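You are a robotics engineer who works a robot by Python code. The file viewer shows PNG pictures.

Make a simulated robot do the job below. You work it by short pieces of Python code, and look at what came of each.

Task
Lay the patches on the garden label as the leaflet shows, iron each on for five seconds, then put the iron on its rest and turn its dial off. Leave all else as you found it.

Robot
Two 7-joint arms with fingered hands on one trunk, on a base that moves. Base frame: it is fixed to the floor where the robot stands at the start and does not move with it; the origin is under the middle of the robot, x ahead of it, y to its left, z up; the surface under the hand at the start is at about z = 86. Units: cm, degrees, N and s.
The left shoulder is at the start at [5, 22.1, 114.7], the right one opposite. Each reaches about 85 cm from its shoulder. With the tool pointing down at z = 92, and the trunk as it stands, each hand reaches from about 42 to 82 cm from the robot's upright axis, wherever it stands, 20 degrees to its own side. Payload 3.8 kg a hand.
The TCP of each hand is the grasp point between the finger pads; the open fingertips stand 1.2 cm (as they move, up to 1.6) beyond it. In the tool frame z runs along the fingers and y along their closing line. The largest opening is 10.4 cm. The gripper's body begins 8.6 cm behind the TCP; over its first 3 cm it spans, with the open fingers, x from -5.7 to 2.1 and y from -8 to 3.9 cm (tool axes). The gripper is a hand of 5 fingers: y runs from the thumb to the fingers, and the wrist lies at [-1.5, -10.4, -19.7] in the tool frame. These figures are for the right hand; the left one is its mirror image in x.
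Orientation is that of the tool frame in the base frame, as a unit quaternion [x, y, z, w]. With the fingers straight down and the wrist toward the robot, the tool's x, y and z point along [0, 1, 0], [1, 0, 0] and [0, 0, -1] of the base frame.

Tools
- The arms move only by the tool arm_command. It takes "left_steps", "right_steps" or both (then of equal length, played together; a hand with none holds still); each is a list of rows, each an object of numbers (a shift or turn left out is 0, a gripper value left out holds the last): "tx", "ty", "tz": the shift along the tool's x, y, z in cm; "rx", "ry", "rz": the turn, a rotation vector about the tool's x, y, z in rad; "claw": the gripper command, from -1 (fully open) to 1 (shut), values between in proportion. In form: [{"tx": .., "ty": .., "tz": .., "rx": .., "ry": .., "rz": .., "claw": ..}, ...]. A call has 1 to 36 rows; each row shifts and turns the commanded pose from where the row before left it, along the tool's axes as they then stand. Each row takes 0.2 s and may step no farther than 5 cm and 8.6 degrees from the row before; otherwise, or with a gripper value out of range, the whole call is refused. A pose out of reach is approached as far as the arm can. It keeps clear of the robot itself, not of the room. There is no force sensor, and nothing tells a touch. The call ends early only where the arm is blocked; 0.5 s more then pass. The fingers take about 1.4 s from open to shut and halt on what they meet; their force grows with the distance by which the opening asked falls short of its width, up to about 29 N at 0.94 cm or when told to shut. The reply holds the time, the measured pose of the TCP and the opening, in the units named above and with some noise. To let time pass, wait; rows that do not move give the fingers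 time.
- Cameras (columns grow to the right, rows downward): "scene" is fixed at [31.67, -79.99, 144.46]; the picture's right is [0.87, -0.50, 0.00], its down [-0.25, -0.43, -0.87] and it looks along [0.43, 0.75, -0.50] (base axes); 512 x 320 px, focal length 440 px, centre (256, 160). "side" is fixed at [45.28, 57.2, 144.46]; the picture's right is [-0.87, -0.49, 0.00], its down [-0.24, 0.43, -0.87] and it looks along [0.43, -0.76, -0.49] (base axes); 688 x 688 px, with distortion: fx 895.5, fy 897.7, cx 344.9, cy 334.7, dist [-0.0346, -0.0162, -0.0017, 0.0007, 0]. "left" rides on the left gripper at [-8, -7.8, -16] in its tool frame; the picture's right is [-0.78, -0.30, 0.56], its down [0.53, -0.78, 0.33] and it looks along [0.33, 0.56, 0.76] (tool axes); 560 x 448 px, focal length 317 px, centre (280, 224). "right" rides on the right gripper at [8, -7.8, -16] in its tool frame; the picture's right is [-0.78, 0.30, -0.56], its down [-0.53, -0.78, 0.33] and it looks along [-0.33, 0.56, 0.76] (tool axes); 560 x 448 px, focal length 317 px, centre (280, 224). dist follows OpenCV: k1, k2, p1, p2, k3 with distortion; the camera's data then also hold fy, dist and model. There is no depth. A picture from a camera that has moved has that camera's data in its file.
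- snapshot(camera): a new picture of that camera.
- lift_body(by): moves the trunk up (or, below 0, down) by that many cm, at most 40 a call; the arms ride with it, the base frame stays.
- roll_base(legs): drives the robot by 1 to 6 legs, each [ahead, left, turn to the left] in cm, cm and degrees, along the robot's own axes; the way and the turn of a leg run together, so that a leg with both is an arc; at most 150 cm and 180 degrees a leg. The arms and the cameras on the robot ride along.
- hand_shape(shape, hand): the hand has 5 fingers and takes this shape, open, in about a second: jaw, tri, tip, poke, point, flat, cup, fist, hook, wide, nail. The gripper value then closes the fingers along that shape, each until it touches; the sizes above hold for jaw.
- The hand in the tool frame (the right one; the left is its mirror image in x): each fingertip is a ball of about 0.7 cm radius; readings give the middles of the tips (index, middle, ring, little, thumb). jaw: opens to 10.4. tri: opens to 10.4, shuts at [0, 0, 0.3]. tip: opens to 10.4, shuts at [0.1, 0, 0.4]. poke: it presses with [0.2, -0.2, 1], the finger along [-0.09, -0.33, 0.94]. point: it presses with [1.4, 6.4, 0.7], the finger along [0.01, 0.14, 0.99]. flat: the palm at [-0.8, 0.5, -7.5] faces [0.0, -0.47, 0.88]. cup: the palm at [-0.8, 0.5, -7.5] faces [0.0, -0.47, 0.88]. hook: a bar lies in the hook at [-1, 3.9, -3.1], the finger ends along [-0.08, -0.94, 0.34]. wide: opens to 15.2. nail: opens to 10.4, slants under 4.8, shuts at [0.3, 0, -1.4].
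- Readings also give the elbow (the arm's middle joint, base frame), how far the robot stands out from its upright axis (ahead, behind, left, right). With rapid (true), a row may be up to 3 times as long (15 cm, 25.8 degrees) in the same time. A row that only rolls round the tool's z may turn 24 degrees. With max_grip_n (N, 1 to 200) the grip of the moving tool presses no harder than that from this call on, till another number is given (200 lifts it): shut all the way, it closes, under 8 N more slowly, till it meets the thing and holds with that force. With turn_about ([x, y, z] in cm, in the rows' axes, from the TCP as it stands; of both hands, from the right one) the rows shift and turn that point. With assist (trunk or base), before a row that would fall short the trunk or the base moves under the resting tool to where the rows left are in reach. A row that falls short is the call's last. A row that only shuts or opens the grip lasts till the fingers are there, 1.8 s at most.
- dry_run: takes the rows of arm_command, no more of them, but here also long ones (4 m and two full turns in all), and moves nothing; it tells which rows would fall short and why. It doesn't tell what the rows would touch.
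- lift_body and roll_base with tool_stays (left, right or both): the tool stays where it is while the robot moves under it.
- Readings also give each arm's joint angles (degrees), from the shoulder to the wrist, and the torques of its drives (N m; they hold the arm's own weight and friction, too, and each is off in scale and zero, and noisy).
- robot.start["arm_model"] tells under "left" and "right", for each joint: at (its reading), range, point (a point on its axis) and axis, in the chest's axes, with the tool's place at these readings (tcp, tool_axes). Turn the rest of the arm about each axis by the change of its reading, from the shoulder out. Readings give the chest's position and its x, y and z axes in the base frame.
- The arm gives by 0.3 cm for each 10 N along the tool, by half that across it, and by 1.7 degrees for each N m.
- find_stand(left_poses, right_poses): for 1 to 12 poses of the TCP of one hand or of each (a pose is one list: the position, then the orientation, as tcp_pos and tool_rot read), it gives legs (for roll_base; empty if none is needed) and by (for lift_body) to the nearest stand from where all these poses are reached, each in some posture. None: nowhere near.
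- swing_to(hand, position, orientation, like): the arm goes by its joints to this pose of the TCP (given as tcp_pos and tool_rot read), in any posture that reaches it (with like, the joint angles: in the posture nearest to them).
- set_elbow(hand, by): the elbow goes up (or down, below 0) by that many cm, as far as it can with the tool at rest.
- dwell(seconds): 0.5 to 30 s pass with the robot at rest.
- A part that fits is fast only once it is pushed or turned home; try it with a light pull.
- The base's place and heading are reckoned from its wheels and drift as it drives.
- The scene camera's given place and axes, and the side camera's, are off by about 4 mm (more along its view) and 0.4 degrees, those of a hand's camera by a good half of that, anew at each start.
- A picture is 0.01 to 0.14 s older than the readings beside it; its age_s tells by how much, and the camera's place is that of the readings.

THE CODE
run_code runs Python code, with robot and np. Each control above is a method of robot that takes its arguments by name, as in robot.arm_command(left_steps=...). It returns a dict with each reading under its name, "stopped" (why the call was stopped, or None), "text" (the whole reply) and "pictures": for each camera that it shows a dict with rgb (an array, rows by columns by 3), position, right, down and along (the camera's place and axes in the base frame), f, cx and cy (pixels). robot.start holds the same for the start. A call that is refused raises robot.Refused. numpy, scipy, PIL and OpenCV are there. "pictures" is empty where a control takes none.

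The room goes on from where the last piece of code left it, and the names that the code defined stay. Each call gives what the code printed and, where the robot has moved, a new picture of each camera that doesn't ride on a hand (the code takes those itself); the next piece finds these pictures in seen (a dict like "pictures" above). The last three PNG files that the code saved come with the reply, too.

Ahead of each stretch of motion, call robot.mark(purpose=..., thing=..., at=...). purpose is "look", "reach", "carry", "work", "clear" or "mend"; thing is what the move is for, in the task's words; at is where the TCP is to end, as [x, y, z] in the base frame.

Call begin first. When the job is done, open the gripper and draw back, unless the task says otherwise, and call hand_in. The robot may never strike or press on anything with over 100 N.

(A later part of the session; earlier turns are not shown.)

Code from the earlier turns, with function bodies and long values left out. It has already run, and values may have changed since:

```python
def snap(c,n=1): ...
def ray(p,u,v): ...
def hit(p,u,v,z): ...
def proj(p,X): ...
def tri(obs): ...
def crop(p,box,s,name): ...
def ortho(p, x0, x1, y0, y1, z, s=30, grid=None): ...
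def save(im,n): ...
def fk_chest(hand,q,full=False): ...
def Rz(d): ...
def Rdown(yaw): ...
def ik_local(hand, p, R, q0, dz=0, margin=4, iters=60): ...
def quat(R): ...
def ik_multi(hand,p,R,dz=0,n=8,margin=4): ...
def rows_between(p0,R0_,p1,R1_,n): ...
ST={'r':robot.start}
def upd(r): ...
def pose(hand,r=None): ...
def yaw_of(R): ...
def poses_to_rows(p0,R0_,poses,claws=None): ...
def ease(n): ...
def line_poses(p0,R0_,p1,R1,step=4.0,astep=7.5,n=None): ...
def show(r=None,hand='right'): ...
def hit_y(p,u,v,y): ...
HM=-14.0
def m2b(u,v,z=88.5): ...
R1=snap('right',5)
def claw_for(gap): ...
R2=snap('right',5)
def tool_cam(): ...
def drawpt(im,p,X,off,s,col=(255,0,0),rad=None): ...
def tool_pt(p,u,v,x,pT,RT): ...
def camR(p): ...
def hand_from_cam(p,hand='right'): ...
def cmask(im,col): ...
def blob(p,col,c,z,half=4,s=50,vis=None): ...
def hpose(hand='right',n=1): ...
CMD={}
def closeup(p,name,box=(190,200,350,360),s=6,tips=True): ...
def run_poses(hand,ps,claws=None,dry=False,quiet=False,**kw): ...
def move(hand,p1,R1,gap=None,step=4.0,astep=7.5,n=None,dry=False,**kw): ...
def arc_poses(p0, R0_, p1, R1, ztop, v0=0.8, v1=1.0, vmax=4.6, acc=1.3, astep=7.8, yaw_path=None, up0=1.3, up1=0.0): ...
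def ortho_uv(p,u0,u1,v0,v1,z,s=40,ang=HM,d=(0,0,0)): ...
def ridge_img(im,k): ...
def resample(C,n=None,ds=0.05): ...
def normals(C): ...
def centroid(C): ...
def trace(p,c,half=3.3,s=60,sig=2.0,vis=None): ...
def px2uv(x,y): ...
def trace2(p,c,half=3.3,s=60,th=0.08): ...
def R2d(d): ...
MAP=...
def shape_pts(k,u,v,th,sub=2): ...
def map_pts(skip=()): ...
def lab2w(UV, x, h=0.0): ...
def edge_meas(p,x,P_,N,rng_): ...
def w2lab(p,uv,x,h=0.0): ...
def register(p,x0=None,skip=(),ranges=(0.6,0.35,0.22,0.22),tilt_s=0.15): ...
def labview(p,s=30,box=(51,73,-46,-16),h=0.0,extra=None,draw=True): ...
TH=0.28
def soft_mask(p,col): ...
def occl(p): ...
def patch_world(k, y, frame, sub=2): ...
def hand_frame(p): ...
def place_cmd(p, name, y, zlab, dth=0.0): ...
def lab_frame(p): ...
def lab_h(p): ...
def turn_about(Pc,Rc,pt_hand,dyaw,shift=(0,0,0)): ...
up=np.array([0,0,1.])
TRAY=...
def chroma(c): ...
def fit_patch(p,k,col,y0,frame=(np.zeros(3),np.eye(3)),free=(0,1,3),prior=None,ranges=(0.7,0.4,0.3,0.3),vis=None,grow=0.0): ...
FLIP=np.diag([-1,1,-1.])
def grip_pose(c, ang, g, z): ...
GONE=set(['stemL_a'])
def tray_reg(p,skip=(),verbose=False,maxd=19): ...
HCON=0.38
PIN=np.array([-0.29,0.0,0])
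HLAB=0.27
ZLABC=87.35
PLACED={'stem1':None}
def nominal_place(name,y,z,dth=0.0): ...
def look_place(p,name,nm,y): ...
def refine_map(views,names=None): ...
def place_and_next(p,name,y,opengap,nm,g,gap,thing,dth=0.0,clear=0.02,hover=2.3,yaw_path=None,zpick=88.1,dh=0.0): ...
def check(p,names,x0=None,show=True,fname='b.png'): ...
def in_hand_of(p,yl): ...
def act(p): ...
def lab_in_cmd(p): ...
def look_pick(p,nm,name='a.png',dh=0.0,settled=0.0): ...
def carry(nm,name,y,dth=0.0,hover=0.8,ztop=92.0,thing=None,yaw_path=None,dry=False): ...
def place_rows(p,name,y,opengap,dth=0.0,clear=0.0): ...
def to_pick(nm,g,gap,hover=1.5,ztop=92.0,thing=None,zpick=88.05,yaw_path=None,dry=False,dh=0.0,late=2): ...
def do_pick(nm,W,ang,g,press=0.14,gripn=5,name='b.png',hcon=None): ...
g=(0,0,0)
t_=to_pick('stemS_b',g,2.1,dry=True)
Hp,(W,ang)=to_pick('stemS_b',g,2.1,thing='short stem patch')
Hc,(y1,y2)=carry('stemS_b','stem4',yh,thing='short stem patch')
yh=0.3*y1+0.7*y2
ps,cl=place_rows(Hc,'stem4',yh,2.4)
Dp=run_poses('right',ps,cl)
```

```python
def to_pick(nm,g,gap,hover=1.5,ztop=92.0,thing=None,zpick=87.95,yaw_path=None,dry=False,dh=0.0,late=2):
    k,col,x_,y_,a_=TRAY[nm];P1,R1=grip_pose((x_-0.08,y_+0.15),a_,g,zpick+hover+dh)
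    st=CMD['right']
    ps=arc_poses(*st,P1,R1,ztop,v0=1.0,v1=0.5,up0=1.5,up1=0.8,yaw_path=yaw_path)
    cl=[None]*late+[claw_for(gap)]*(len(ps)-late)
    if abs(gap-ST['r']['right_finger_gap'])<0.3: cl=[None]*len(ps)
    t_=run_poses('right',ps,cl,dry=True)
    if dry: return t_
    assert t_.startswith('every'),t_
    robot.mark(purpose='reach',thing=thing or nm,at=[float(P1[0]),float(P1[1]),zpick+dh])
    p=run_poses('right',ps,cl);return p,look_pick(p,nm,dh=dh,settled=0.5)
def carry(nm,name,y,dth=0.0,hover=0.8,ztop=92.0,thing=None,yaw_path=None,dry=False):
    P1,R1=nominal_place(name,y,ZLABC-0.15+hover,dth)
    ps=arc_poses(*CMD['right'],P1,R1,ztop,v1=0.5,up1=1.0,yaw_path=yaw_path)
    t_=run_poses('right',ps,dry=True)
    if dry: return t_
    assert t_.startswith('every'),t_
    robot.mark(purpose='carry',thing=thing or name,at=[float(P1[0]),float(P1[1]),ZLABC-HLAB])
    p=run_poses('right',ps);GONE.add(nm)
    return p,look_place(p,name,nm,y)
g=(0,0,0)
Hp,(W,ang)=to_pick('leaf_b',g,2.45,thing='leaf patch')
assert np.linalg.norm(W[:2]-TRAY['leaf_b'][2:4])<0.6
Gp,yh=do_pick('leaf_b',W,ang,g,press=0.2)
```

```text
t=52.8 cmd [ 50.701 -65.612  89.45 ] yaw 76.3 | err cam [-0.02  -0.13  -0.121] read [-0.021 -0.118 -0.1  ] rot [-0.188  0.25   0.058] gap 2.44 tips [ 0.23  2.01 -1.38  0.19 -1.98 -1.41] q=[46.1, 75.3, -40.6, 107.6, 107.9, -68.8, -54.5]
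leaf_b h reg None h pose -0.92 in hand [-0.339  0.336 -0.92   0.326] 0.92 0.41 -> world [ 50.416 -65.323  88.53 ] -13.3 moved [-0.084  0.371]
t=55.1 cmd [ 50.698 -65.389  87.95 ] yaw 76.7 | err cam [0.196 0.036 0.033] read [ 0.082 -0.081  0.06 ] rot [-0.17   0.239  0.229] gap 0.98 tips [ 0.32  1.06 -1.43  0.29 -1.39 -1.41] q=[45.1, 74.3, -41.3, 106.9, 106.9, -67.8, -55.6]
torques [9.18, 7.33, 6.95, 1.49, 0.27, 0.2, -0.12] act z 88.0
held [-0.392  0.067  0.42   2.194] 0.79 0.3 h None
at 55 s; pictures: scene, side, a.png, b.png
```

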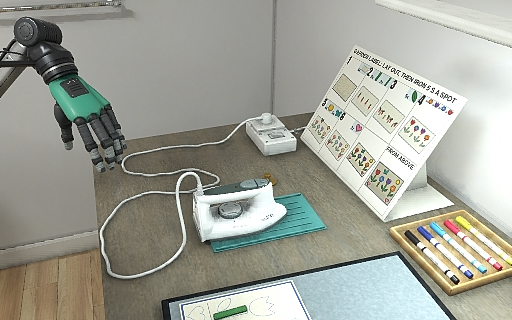

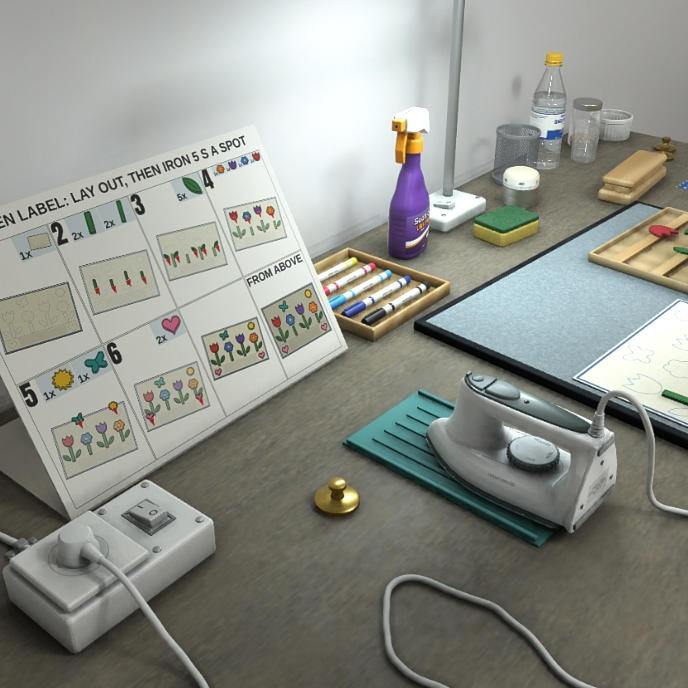

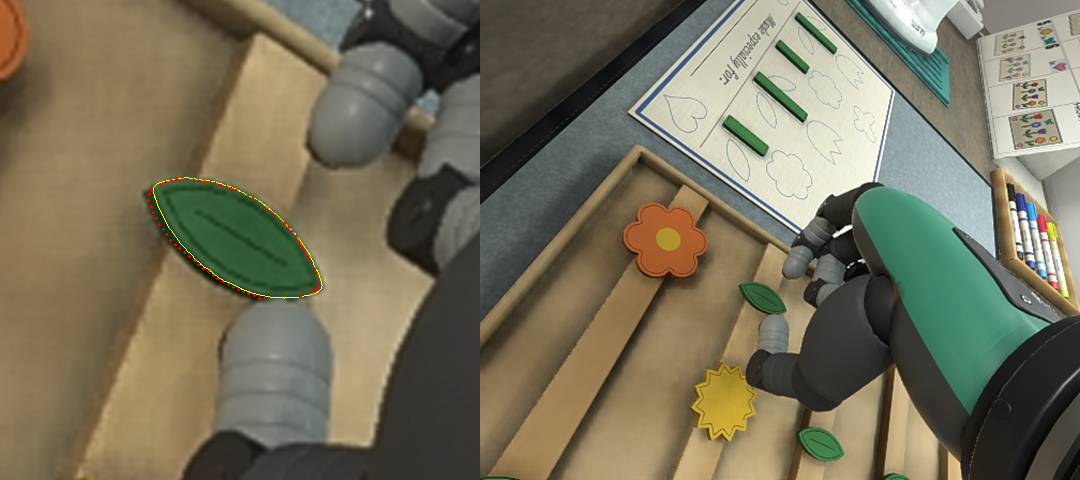

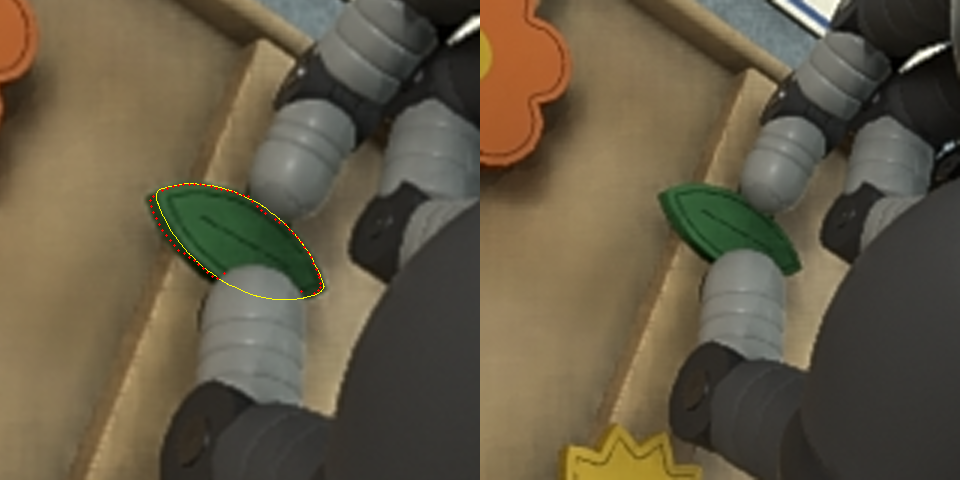

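```python
Hc,(y1,y2)=carry('leaf_b','leaf1',yh,thing='leaf patch',hover=0.9)
```

```text
t=58.2 cmd [ 53.469 -32.751  88.1  ] yaw 115.9 | err cam [0.099 0.101 0.023] read [0.071 0.041 0.05 ] rot [-0.118  0.391  0.047] gap 0.82 tips [ 0.31  0.97 -1.33  0.22 -1.4  -1.52] q=[70.8, 15.2, -62.4, 77.9, 92.2, -84.2, -61.0]
reg (array([ 0.165,  0.475, -0.001,  0.193, -0.222, -0.135]), np.int64(549), np.float64(0.00463918802345446)) label h -0.82
flat fit [-0.421 -0.185  0.42  -8.404] 0.49 0.45
tilt fit [-0.508 -0.034  0.326  5.915 -0.219 12.536] 0.53 0.09
at 58 s; pictures: scene, side, a.png
```

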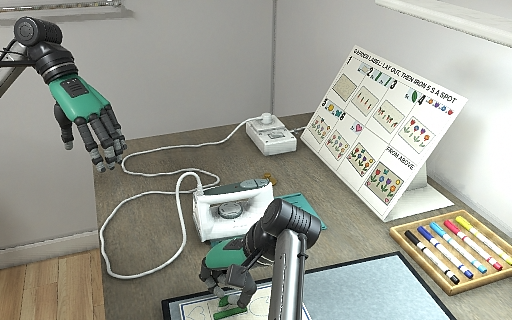

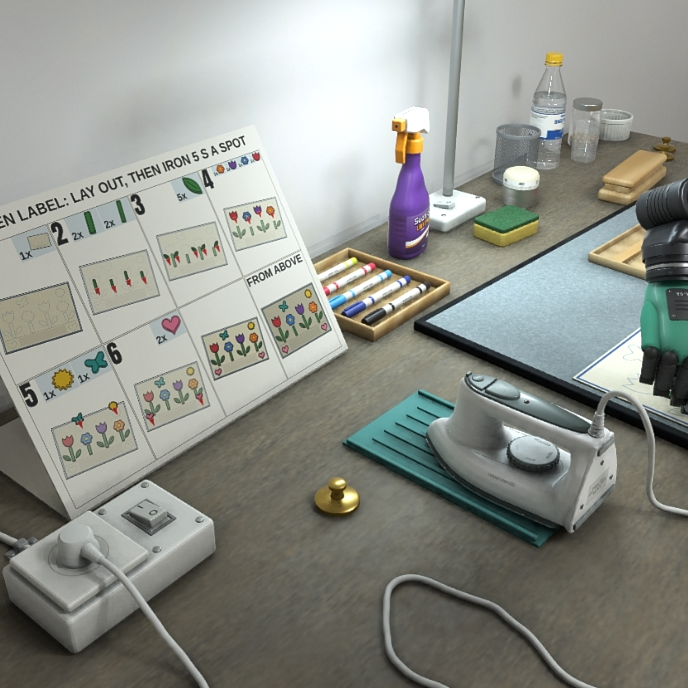

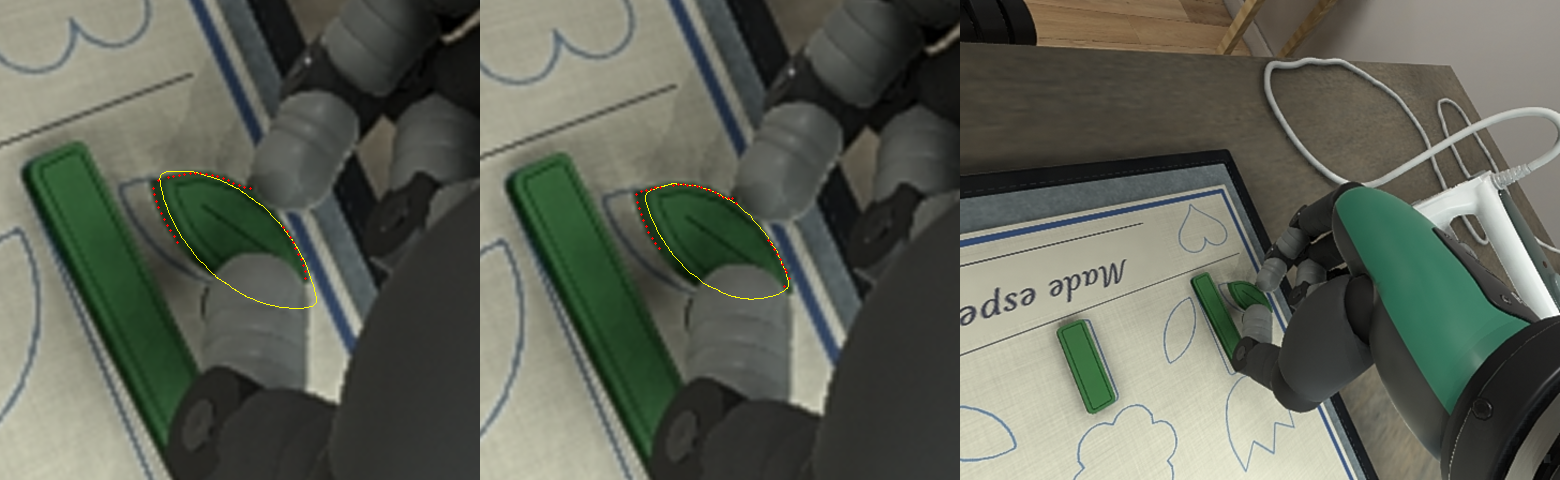

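```python
yh=y2.copy();yh[3]=4.5;yh[0]=-0.48;yh[4:]=0
ps,cl=place_rows(Hc,'leaf1',yh,1.7,clear=0.08)
Dp=run_poses('right',ps,cl)
check(Dp,['stem1','stem2','leaf1']);print(lab_in_cmd(Dp));closeup(Dp,'a.png',s=4,tips=False);
```

```text
place leaf1 [ 53.413 -32.468  87.166] dyaw -2.5 shift [-0.057  0.283 -0.934]
t=60.1 cmd [ 53.413 -32.468  87.166] yaw 113.5 | err cam [ 0.064  0.067 -0.088] read [ 0.137  0.018 -0.006] rot [0.13  0.219 0.092] gap 1.8 tips [ 0.28  1.56 -1.28  0.17 -1.79 -1.51] q=[69.5, 15.6, -62.7, 78.7, 90.8, -81.9, -59.2]
reg (array([ 0.137,  0.424, -0.096,  0.235, -0.221, -0.175]), np.int64(506), np.float64(0.004339694205873862)) label h 0.12
  stem1: du 0.16 dv -0.27 dth 3.3 seen 0.34 res 0.14
  stem2: du -0.03 dv -0.17 dth 0.5 seen 0.86 res 0.31
  leaf1: du -0.01 dv 0.03 dth -1.4 seen 0.75 res 0.18
[ 50.887 -44.292  87.336]
at 60 s; pictures: scene, side, b.png, a.png
```

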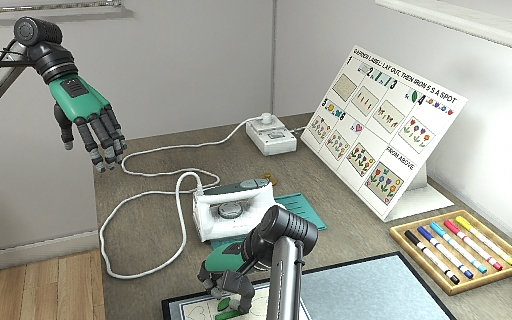

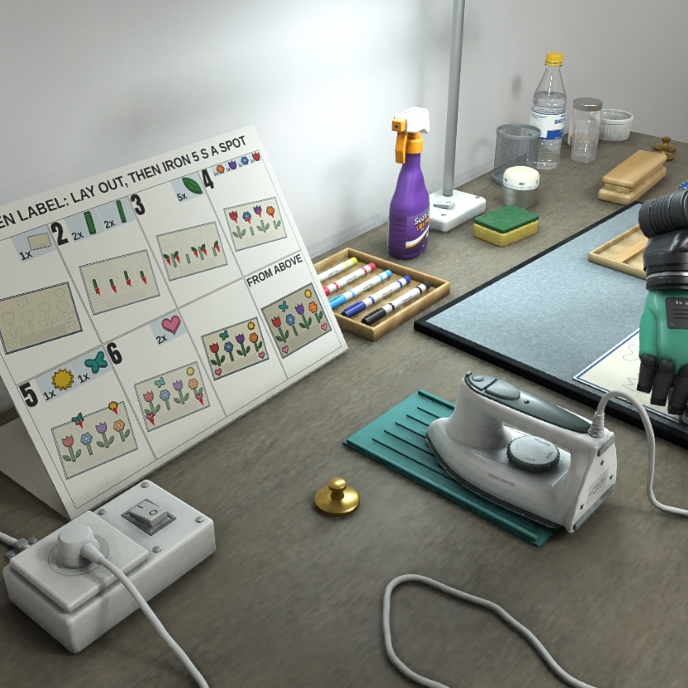

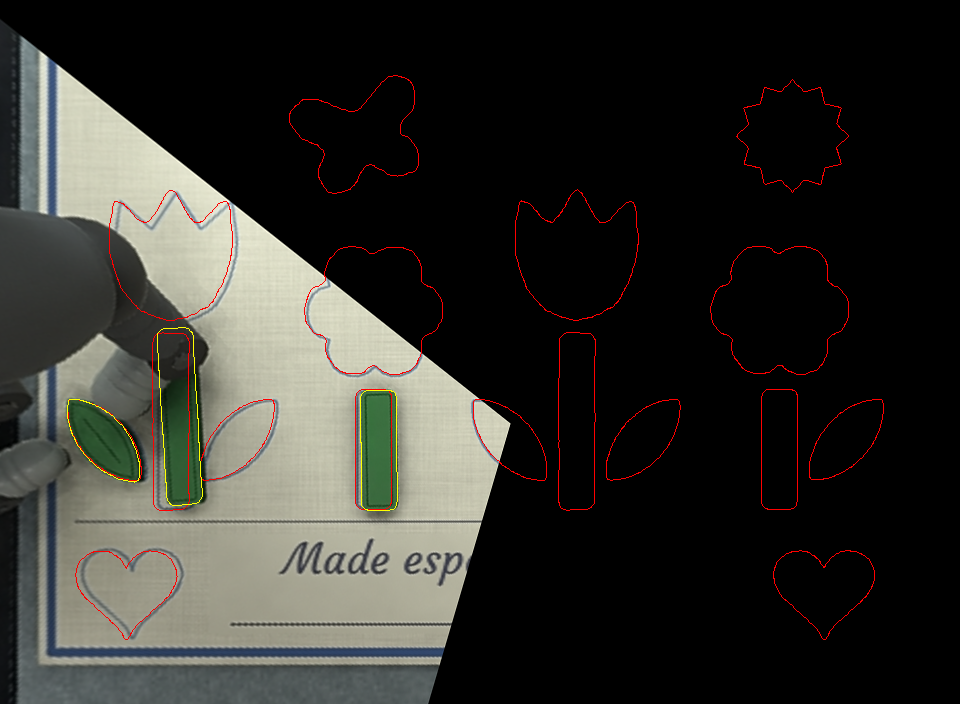

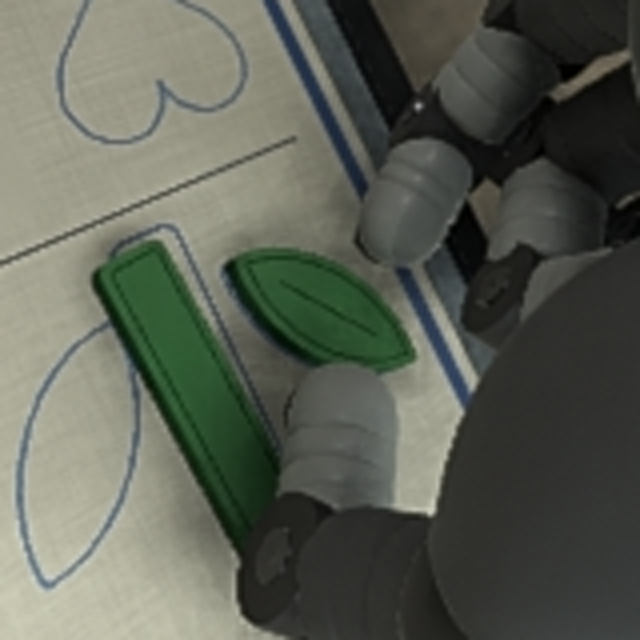

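```python
def lab2cmd(p,uv):
    O,A=hand_frame(p);return p['cmd'][0]+(lab2w([uv],p['lab'])[0]-O)
def pose_for_point(p,uv,pt,rel,z):
    R=Rdown(HM+0.25+rel);W=lab2cmd(p,uv);W[2]=z;return W-R@FLIP@np.array([pt[0],pt[1],0]),R
THUMB=(-0.17,-1.88)
Pa,Ra=pose_for_point(Dp,(58.75,-23.15),THUMB,118,87.1);Pb,_=pose_for_point(Dp,(58.75,-22.45),THUMB,118,87.1)
P0,R0c=CMD['right'];print(P0,Pa,Pb)
Rmid=Rz(-4.6)@R0c
ps=[(P0+0.7*up,R0c),(P0+1.3*up+(Pa-P0)*0.15,R0c),(P0+1.4*up+(Pa-P0)*0.65,Rmid),(Pa+1.1*up,Ra),(Pa+0.4*up,Ra),(Pa,Ra),(Pa+(Pb-Pa)*0.4,Ra),(Pa+(Pb-Pa)*0.75,Ra),(Pb,Ra)]
robot.mark(purpose='mend',thing='long stem patch',at=list(map(float,Pb)))
Dp=run_poses('right',ps,[None,None,claw_for(2.45)]+[None]*6)
check(Dp,['stem1','stem2','leaf1']);closeup(Dp,'a.png',s=4,tips=False);
```

```text
[ 53.413 -32.468  87.166] [ 51.243 -34.506  87.1  ] [ 51.409 -33.826  87.1  ]
t=62.1 cmd [ 51.409 -33.826  87.1  ] yaw 104.2 | err cam [ 0.048  0.165 -0.16 ] read [ 0.041 -0.004 -0.04 ] rot [ 0.032 -0.045  0.214] gap 2.4 tips [ 0.22  1.96 -1.27  0.17 -1.93 -1.46] q=[65.7, 22.6, -61.9, 91.2, 86.5, -77.1, -46.6]
reg (array([ 0.158,  0.48 , -0.129,  0.27 , -0.18 , -0.233]), np.int64(520), np.float64(0.003910333739104771)) label h 0.23
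  stem1: du 0.17 dv 0.18 dth -4.6 seen 0.33 res 0.32
  stem2: du -0.02 dv -0.16 dth 0.8 seen 0.94 res 0.37
  leaf1: du 0.10 dv 0.12 dth -6.1 seen 0.45 res 0.19
at 62 s; pictures: scene, side, b.png, a.png
```

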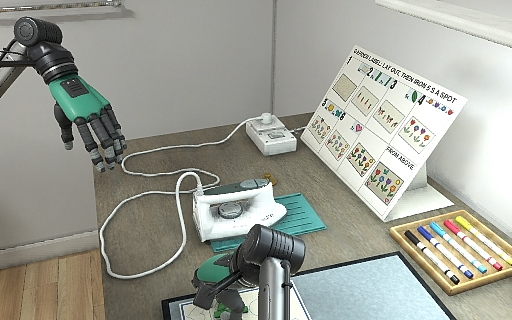

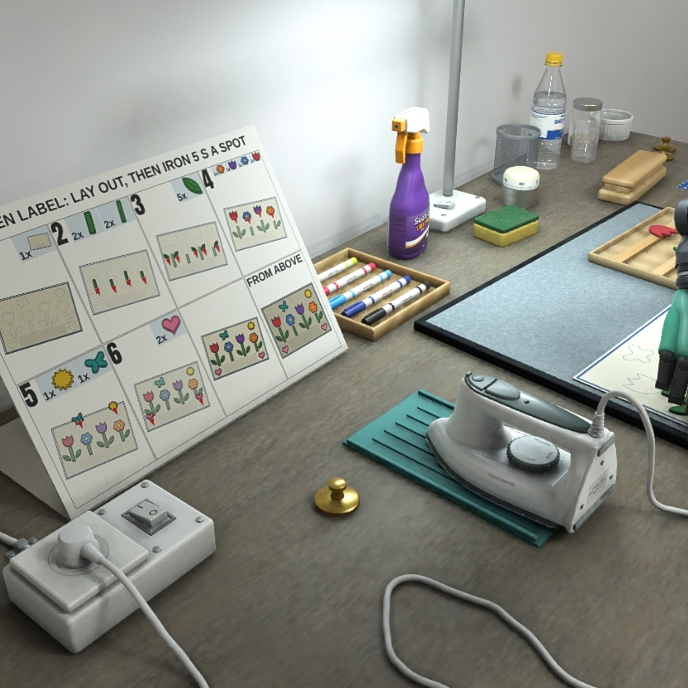

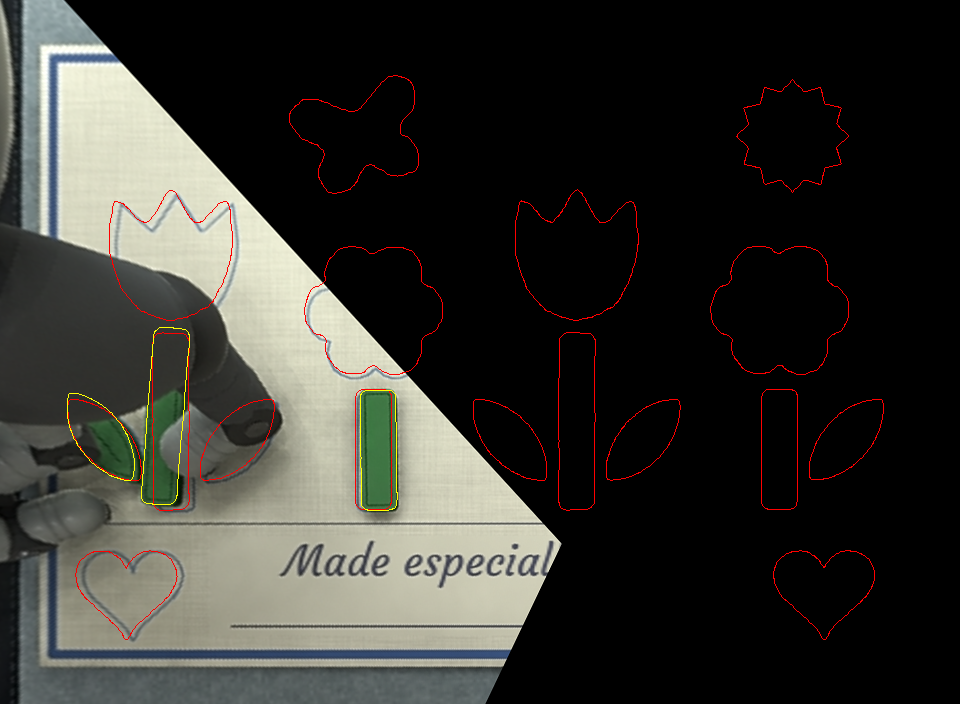

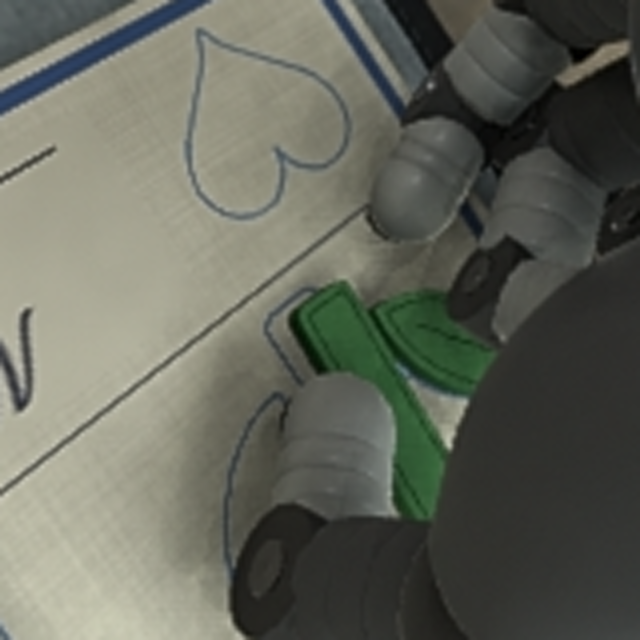

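```python
def hand2lab(p,pt):
    O,A=hand_frame(p);L,B=lab_frame(p);return B.T@(O+A@np.array(pt)-L)
print('thumb',hand2lab(Dp,[-0.17,-1.83,1.2]),'index',hand2lab(Dp,[-0.2,2.05,1.1]))
ims=[labview(Dp,90,(55,63,-25,-17),h=h_,draw=True) for h_ in (0.0,0.28)]
save(np.hstack(ims),'a.png')
closeup(Dp,'b.png',box=(250,225,320,295),s=12,tips=True);
```

```text
thumb [ 58.68  -22.369   0.959] index [ 56.82  -18.964   0.879]
at 62 s; pictures: a.png, b.png
```

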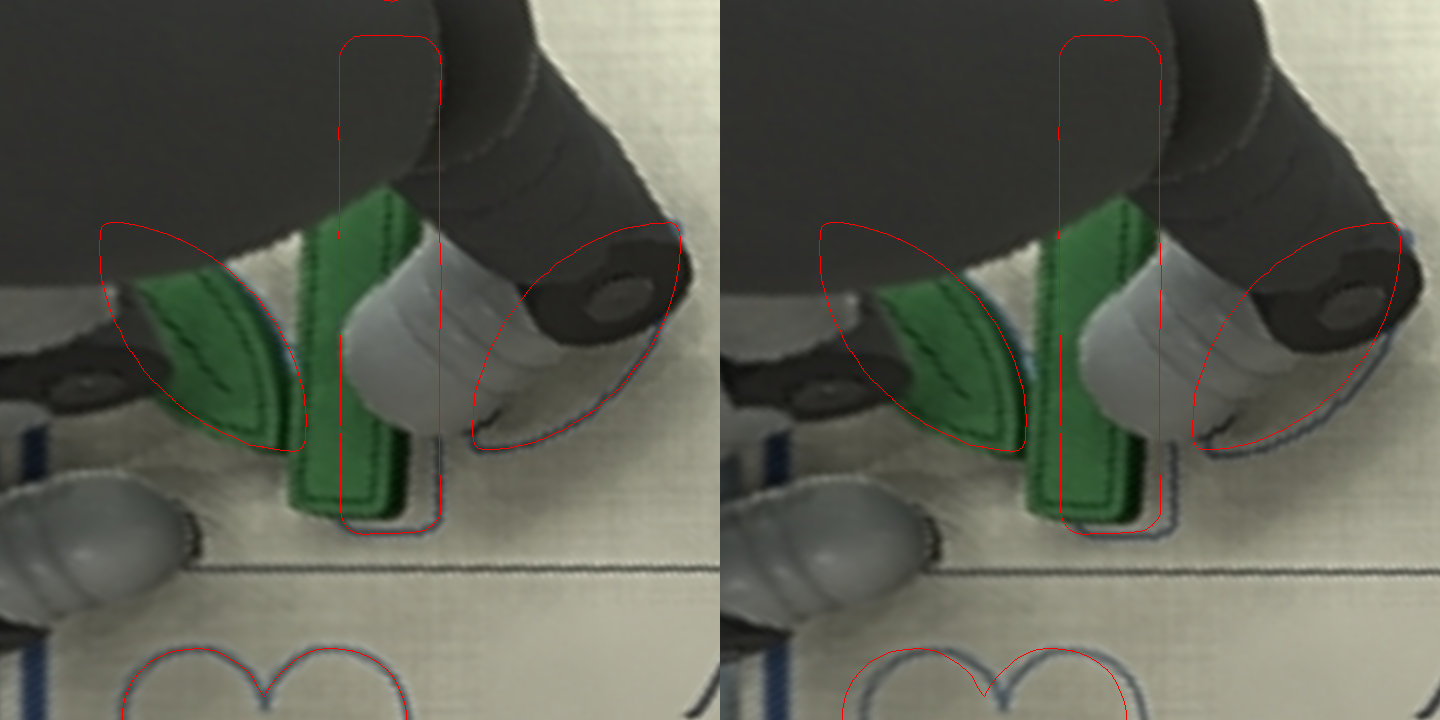

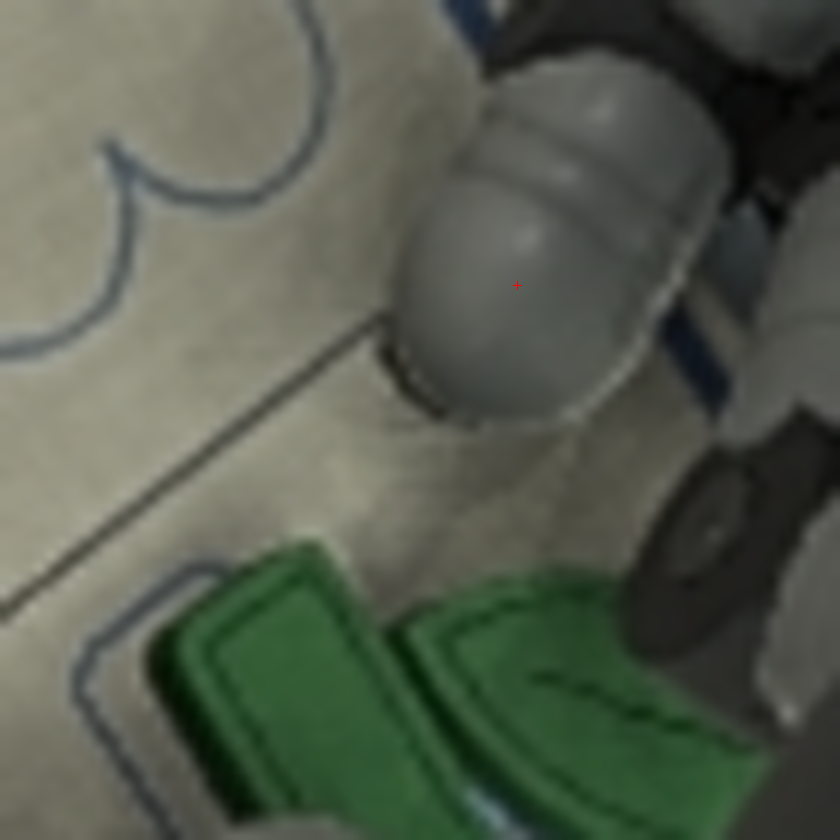

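```python
P0,R0c=CMD['right'];Bm=Rz(HM+0.25)
ps=[(P0+Bm@np.array(d),R0c) for d in [(0.1,-0.4,0.04),(0.42,-0.9,0.04),(0.45,-1.25,0.04),(0.45,-1.47,0.04)]]
robot.mark(purpose='mend',thing='long stem patch',at=list(map(float,ps[-1][0])))
Dp=run_poses('right',ps)
check(Dp,['stem1','stem2','leaf1'],show=False)
save(np.hstack([labview(Dp,80,(55,63,-25,-17),h=h_,draw=True) for h_ in (0.0,0.28)]),'a.png')
```

```text
t=63.4 cmd [ 51.497 -35.361  87.14 ] yaw 104.2 | err cam [ 0.224  0.033 -0.144] read [ 0.153  0.041 -0.02 ] rot [0.023 0.074 0.174] gap 2.4 tips [ 0.22  1.96 -1.27  0.17 -1.93 -1.46] q=[65.1, 24.8, -61.0, 92.2, 87.4, -77.7, -47.8]
reg (array([ 0.237,  0.384, -0.107,  0.268, -0.303, -0.142]), np.int64(581), np.float64(0.004849089815446912)) label h 0.19
  stem1: du 0.17 dv -0.02 dth 0.9 seen 0.5 res 0.18
  stem2: du -0.02 dv -0.16 dth 1.0 seen 1.0 res 0.29
  leaf1: du 0.09 dv 0.07 dth 8.9 seen 0.2 res 0.2
at 63 s; pictures: scene, side, a.png
```

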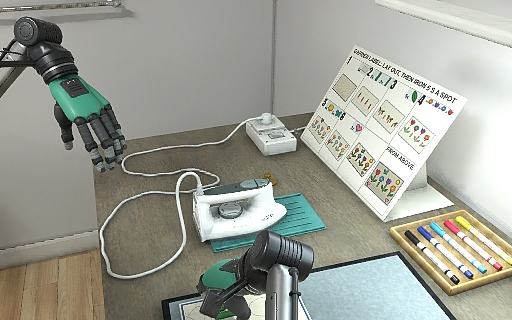

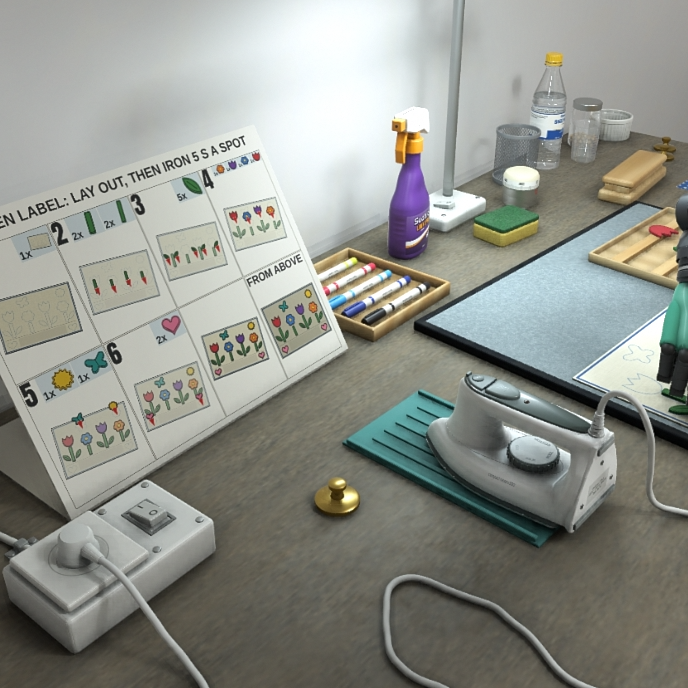

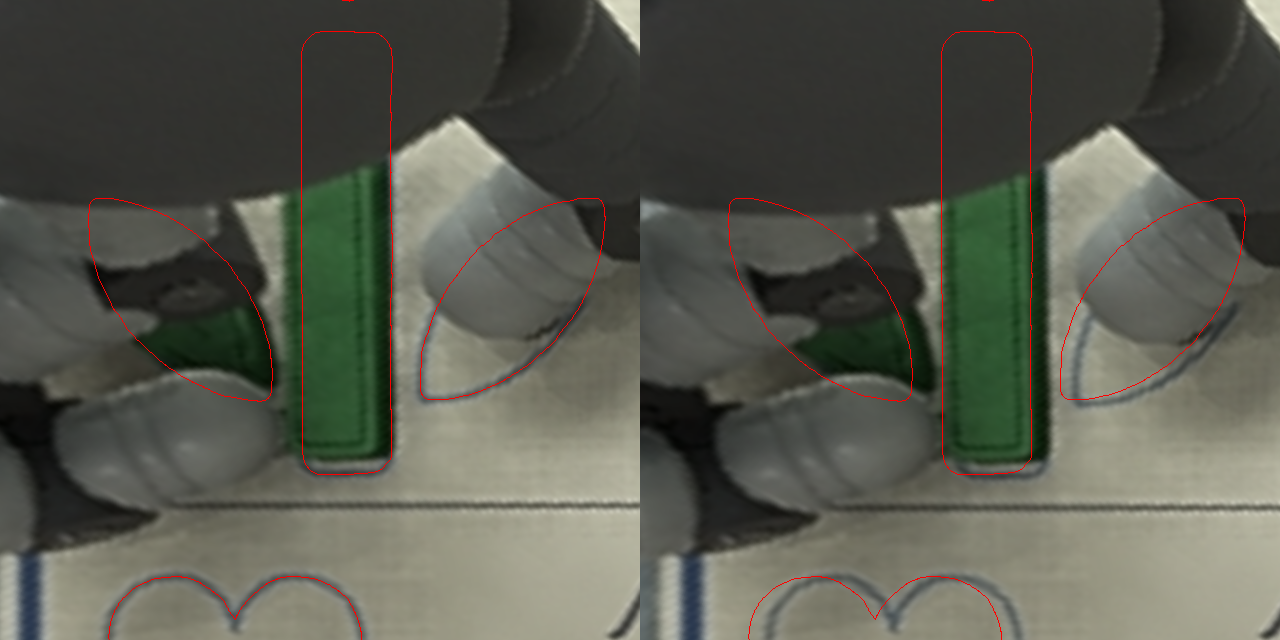

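```python
def to_pick(nm,g,gap,hover=1.5,ztop=92.0,thing=None,zpick=87.95,yaw_path=None,dry=False,dh=0.0,late=2,back=None):
    k,col,x_,y_,a_=TRAY[nm];P1,R1=grip_pose((x_-0.08,y_+0.25),a_,g,zpick+hover+dh)
    st=CMD['right'];pre=[]
    if back is not None: st=(st[0]+back,st[1]);pre=[st]
    ps=pre+arc_poses(*st,P1,R1,ztop,v0=1.0,v1=0.5,up0=1.5,up1=0.8,yaw_path=yaw_path)
    late+=len(pre);cl=[None]*late+[claw_for(gap)]*(len(ps)-late)
    if abs(gap-ST['r']['right_finger_gap'])<0.3: cl=[None]*len(ps)
    t_=run_poses('right',ps,cl,dry=True)
    if dry: return t_
    assert t_.startswith('every'),t_
    robot.mark(purpose='reach',thing=thing or nm,at=[float(P1[0]),float(P1[1]),zpick+dh])
    p=run_poses('right',ps,cl);return p,look_pick(p,nm,dh=dh,settled=0.5)
g=(0,0,0)
Hp,(W,ang)=to_pick('leaf_a',g,2.45,thing='leaf patch',back=Bm@np.array([-0.1,0.2,0.15]))
assert np.linalg.norm(W[:2]-TRAY['leaf_a'][2:4])<0.6
Gp,yh=do_pick('leaf_a',W,ang,g,press=0.22)
```

```text
t=66.8 cmd [ 41.691 -74.955  89.45 ] yaw 75.8 | err cam [ 0.333 -0.187 -0.081] read [ 0.429 -0.265 -0.05 ] rot [-0.286  0.018  0.087] gap 2.4 tips [ 0.22  1.96 -1.27  0.17 -1.93 -1.46] q=[43.1, 105.3, -52.5, 114.1, 134.1, -58.2, -80.9]
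leaf_a h reg None h pose -0.96 in hand [-0.561 -0.032 -0.965  0.391] 0.87 0.31 -> world [ 41.306 -75.017  88.508] -13.8 moved [-0.185  0.117]
t=68.5 cmd [ 41.587 -75.086  87.908] yaw 76.2 | err cam [ 0.127 -0.056  0.076] read [0.103 0.066 0.152] rot [-0.289 -0.013  0.296] gap 1.09 tips [ 0.36  1.24 -1.34  0.15 -1.37 -1.47] q=[42.4, 104.7, -54.1, 114.0, 133.7, -56.7, -82.6]
torques [5.44, 9.48, 5.95, -0.71, -0.05, -0.08, -0.15] act z 88.02
held [-0.178  0.09   0.42   0.293] 0.78 0.38 h None
at 68 s; pictures: scene, side, a.png, b.png
```

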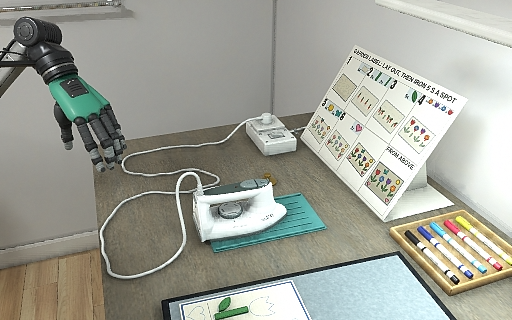

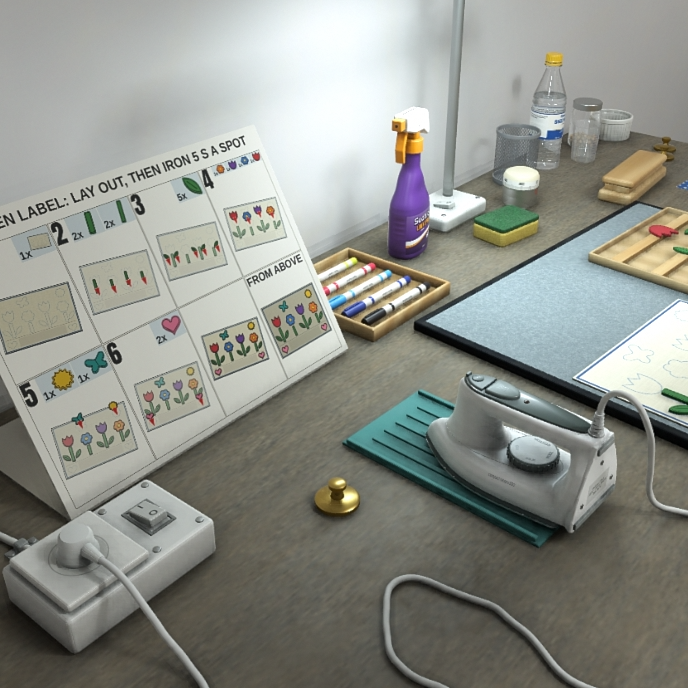

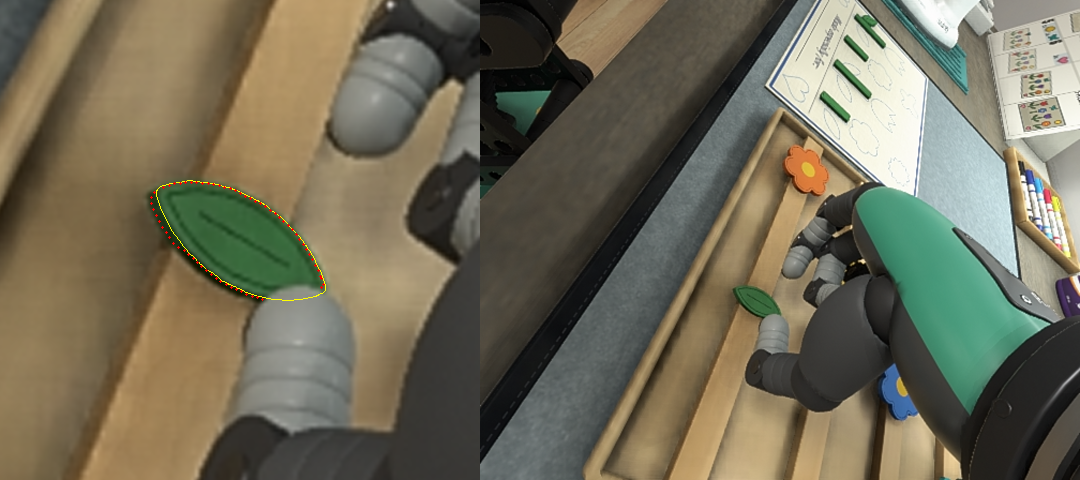

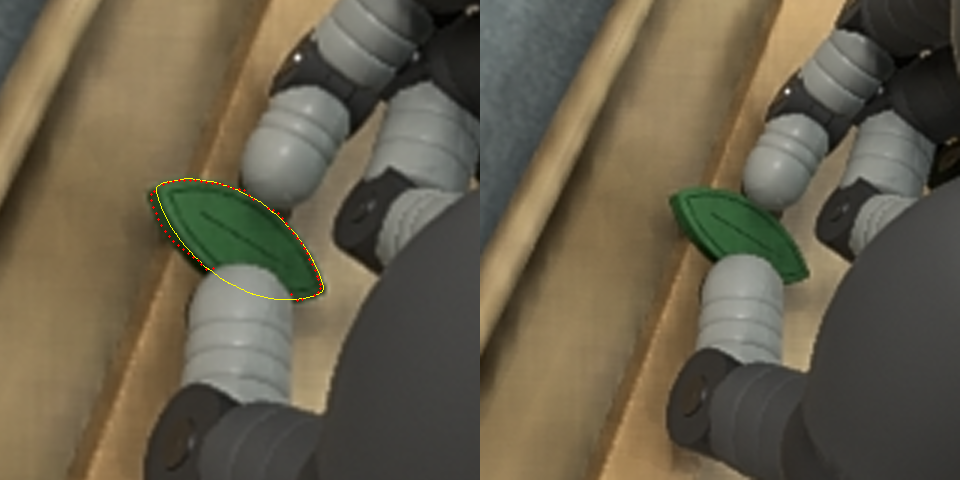

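```python
Hc,(y1,y2)=carry('leaf_a','leaf2',yh,thing='leaf patch',hover=0.9)
check(Hc,['stem1','leaf1','stem2'],show=False)
```

```text
t=71.8 cmd [ 52.136 -37.094  88.1  ] yaw 34.3 | err cam [0.184 0.299 0.01 ] read [ 0.084  0.144 -0.03 ] rot [-0.179  0.193 -0.017] gap 0.77 tips [ 0.35  1.   -1.28  0.37 -1.42 -1.49] q=[56.2, 30.0, -59.8, 117.4, 37.7, -80.2, 36.0]
reg (array([ 0.449,  0.29 , -0.044,  0.297,  0.016, -0.04 ]), np.int64(483), np.float64(0.004604547203658709)) label h -0.8
flat fit [-0.488 -0.125  0.42  -1.812] 0.63 0.41
tilt fit [-0.472 -0.005  0.249  2.769 -6.001  2.632] 0.64 0.23
reg (array([ 0.449,  0.29 , -0.044,  0.297,  0.016, -0.04 ]), np.int64(483), np.float64(0.004604547203658709)) label h -0.8
  stem1: du 0.17 dv -0.07 dth 0.4 seen 0.51 res 0.46
  leaf1: du 0.05 dv -0.05 dth 0.8 seen 0.66 res 0.13
  stem2: du -0.02 dv -0.17 dth 1.0 seen 0.31 res 0.07
at 72 s; pictures: scene, side, a.png
```

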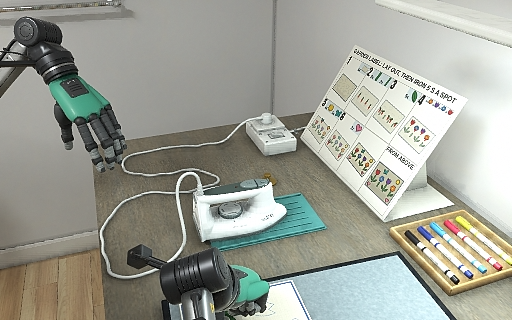

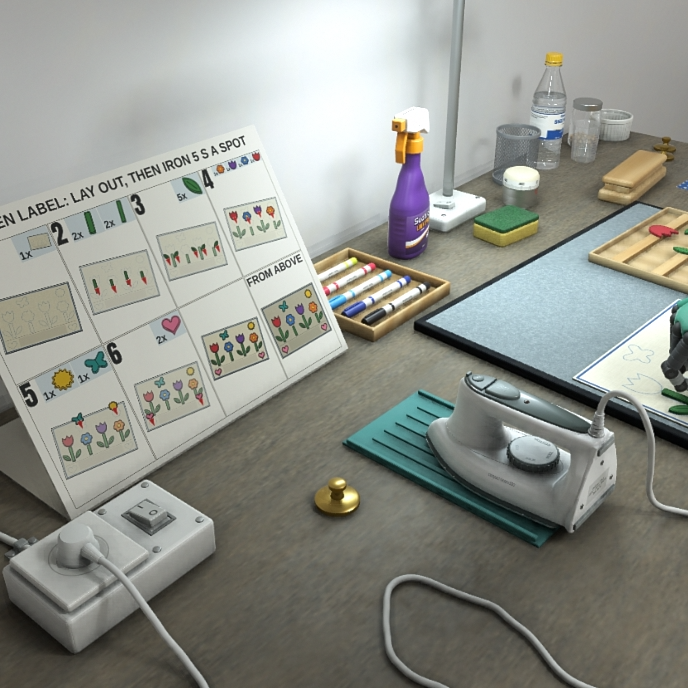

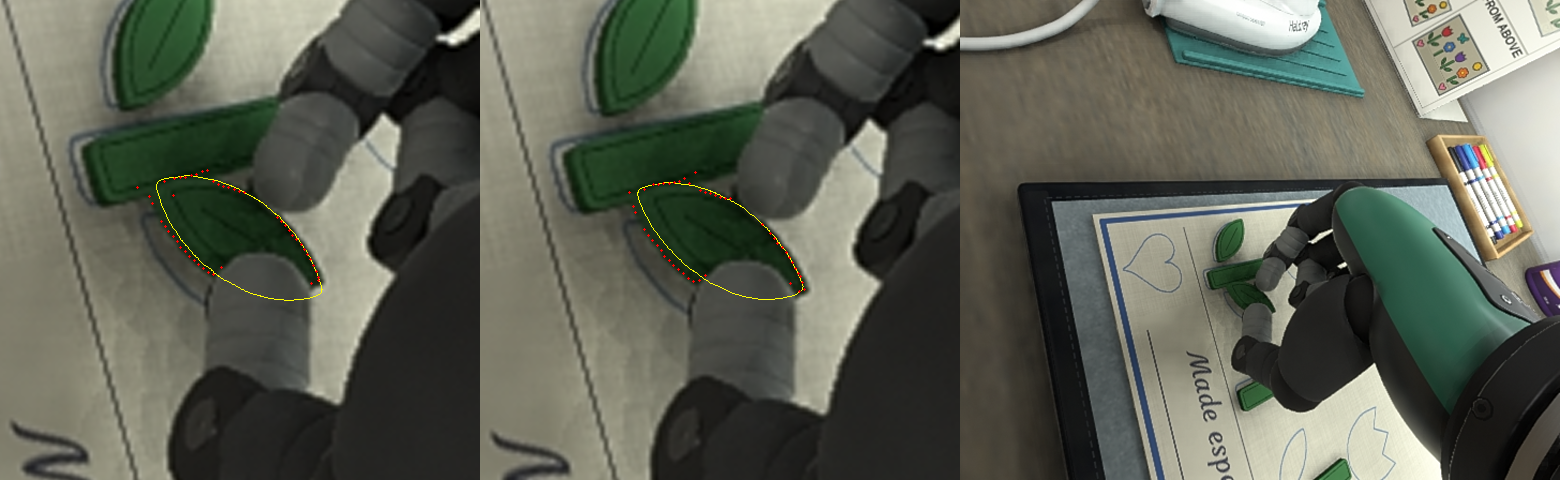

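```python
def place(p,name,y,opengap,hl,dth=0.0,names=None):
    y=np.array(y);P1,R1,T,dy=place_cmd(p,name,y,hl,dth);P0=p['cmd'][0]
    print('place',name,P1,'dyaw',round(dy,1),'shift',P1-P0);PLACED[name]=None
    mid=P1+[0,0,(P0[2]-P1[2])*0.4]
    q_=run_poses('right',[(mid,R1),(P1,R1),(P1,R1),(P1,R1)],[None,None,None,claw_for(opengap)])
    check(q_,names or [name],show=False);k,u,v,th=MAP[name]
    ex=[shape_pts(MAP[n_][0],*PLACED[n_][[0,1,3]],1)[0] for n_ in (names or [name])]
    save(np.hstack([labview(q_,50,(u-4.8,u+4.8,v-4.8,v+4.8),h=TH,extra=ex)[:478,:478],closeup(q_,None,s=3,tips=False)[:478]]),'b.png');return q_
yh=y2.copy();yh[3]=2.0
Dp=place(Hc,'leaf2',yh,1.65,-0.06,names=['stem1','leaf1','leaf2'])
```

```text
place leaf2 [ 52.389 -37.565  87.356] dyaw -1.7 shift [ 0.253 -0.471 -0.744]
t=73.7 cmd [ 52.389 -37.565  87.356] yaw 32.7 | err cam [ 0.016  0.167 -0.042] read [-0.099  0.065  0.024] rot [ 0.185 -0.01   0.188] gap 1.66 tips [ 0.36  1.6  -1.3   0.28 -1.66 -1.43] q=[55.0, 30.8, -59.9, 117.5, 36.2, -79.3, 37.1]
reg (array([ 0.39 ,  0.109, -0.106,  0.292, -0.077,  0.064]), np.int64(517), np.float64(0.004918878925849743)) label h -0.08
  stem1: du 0.17 dv -0.04 dth 0.2 seen 0.59 res 0.3
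  leaf1: du 0.06 dv -0.05 dth 0.9 seen 0.67 res 0.16
  leaf2: du 0.01 dv -0.04 dth 2.0 seen 0.8 res 0.17
at 74 s; pictures: scene, side, b.png
```

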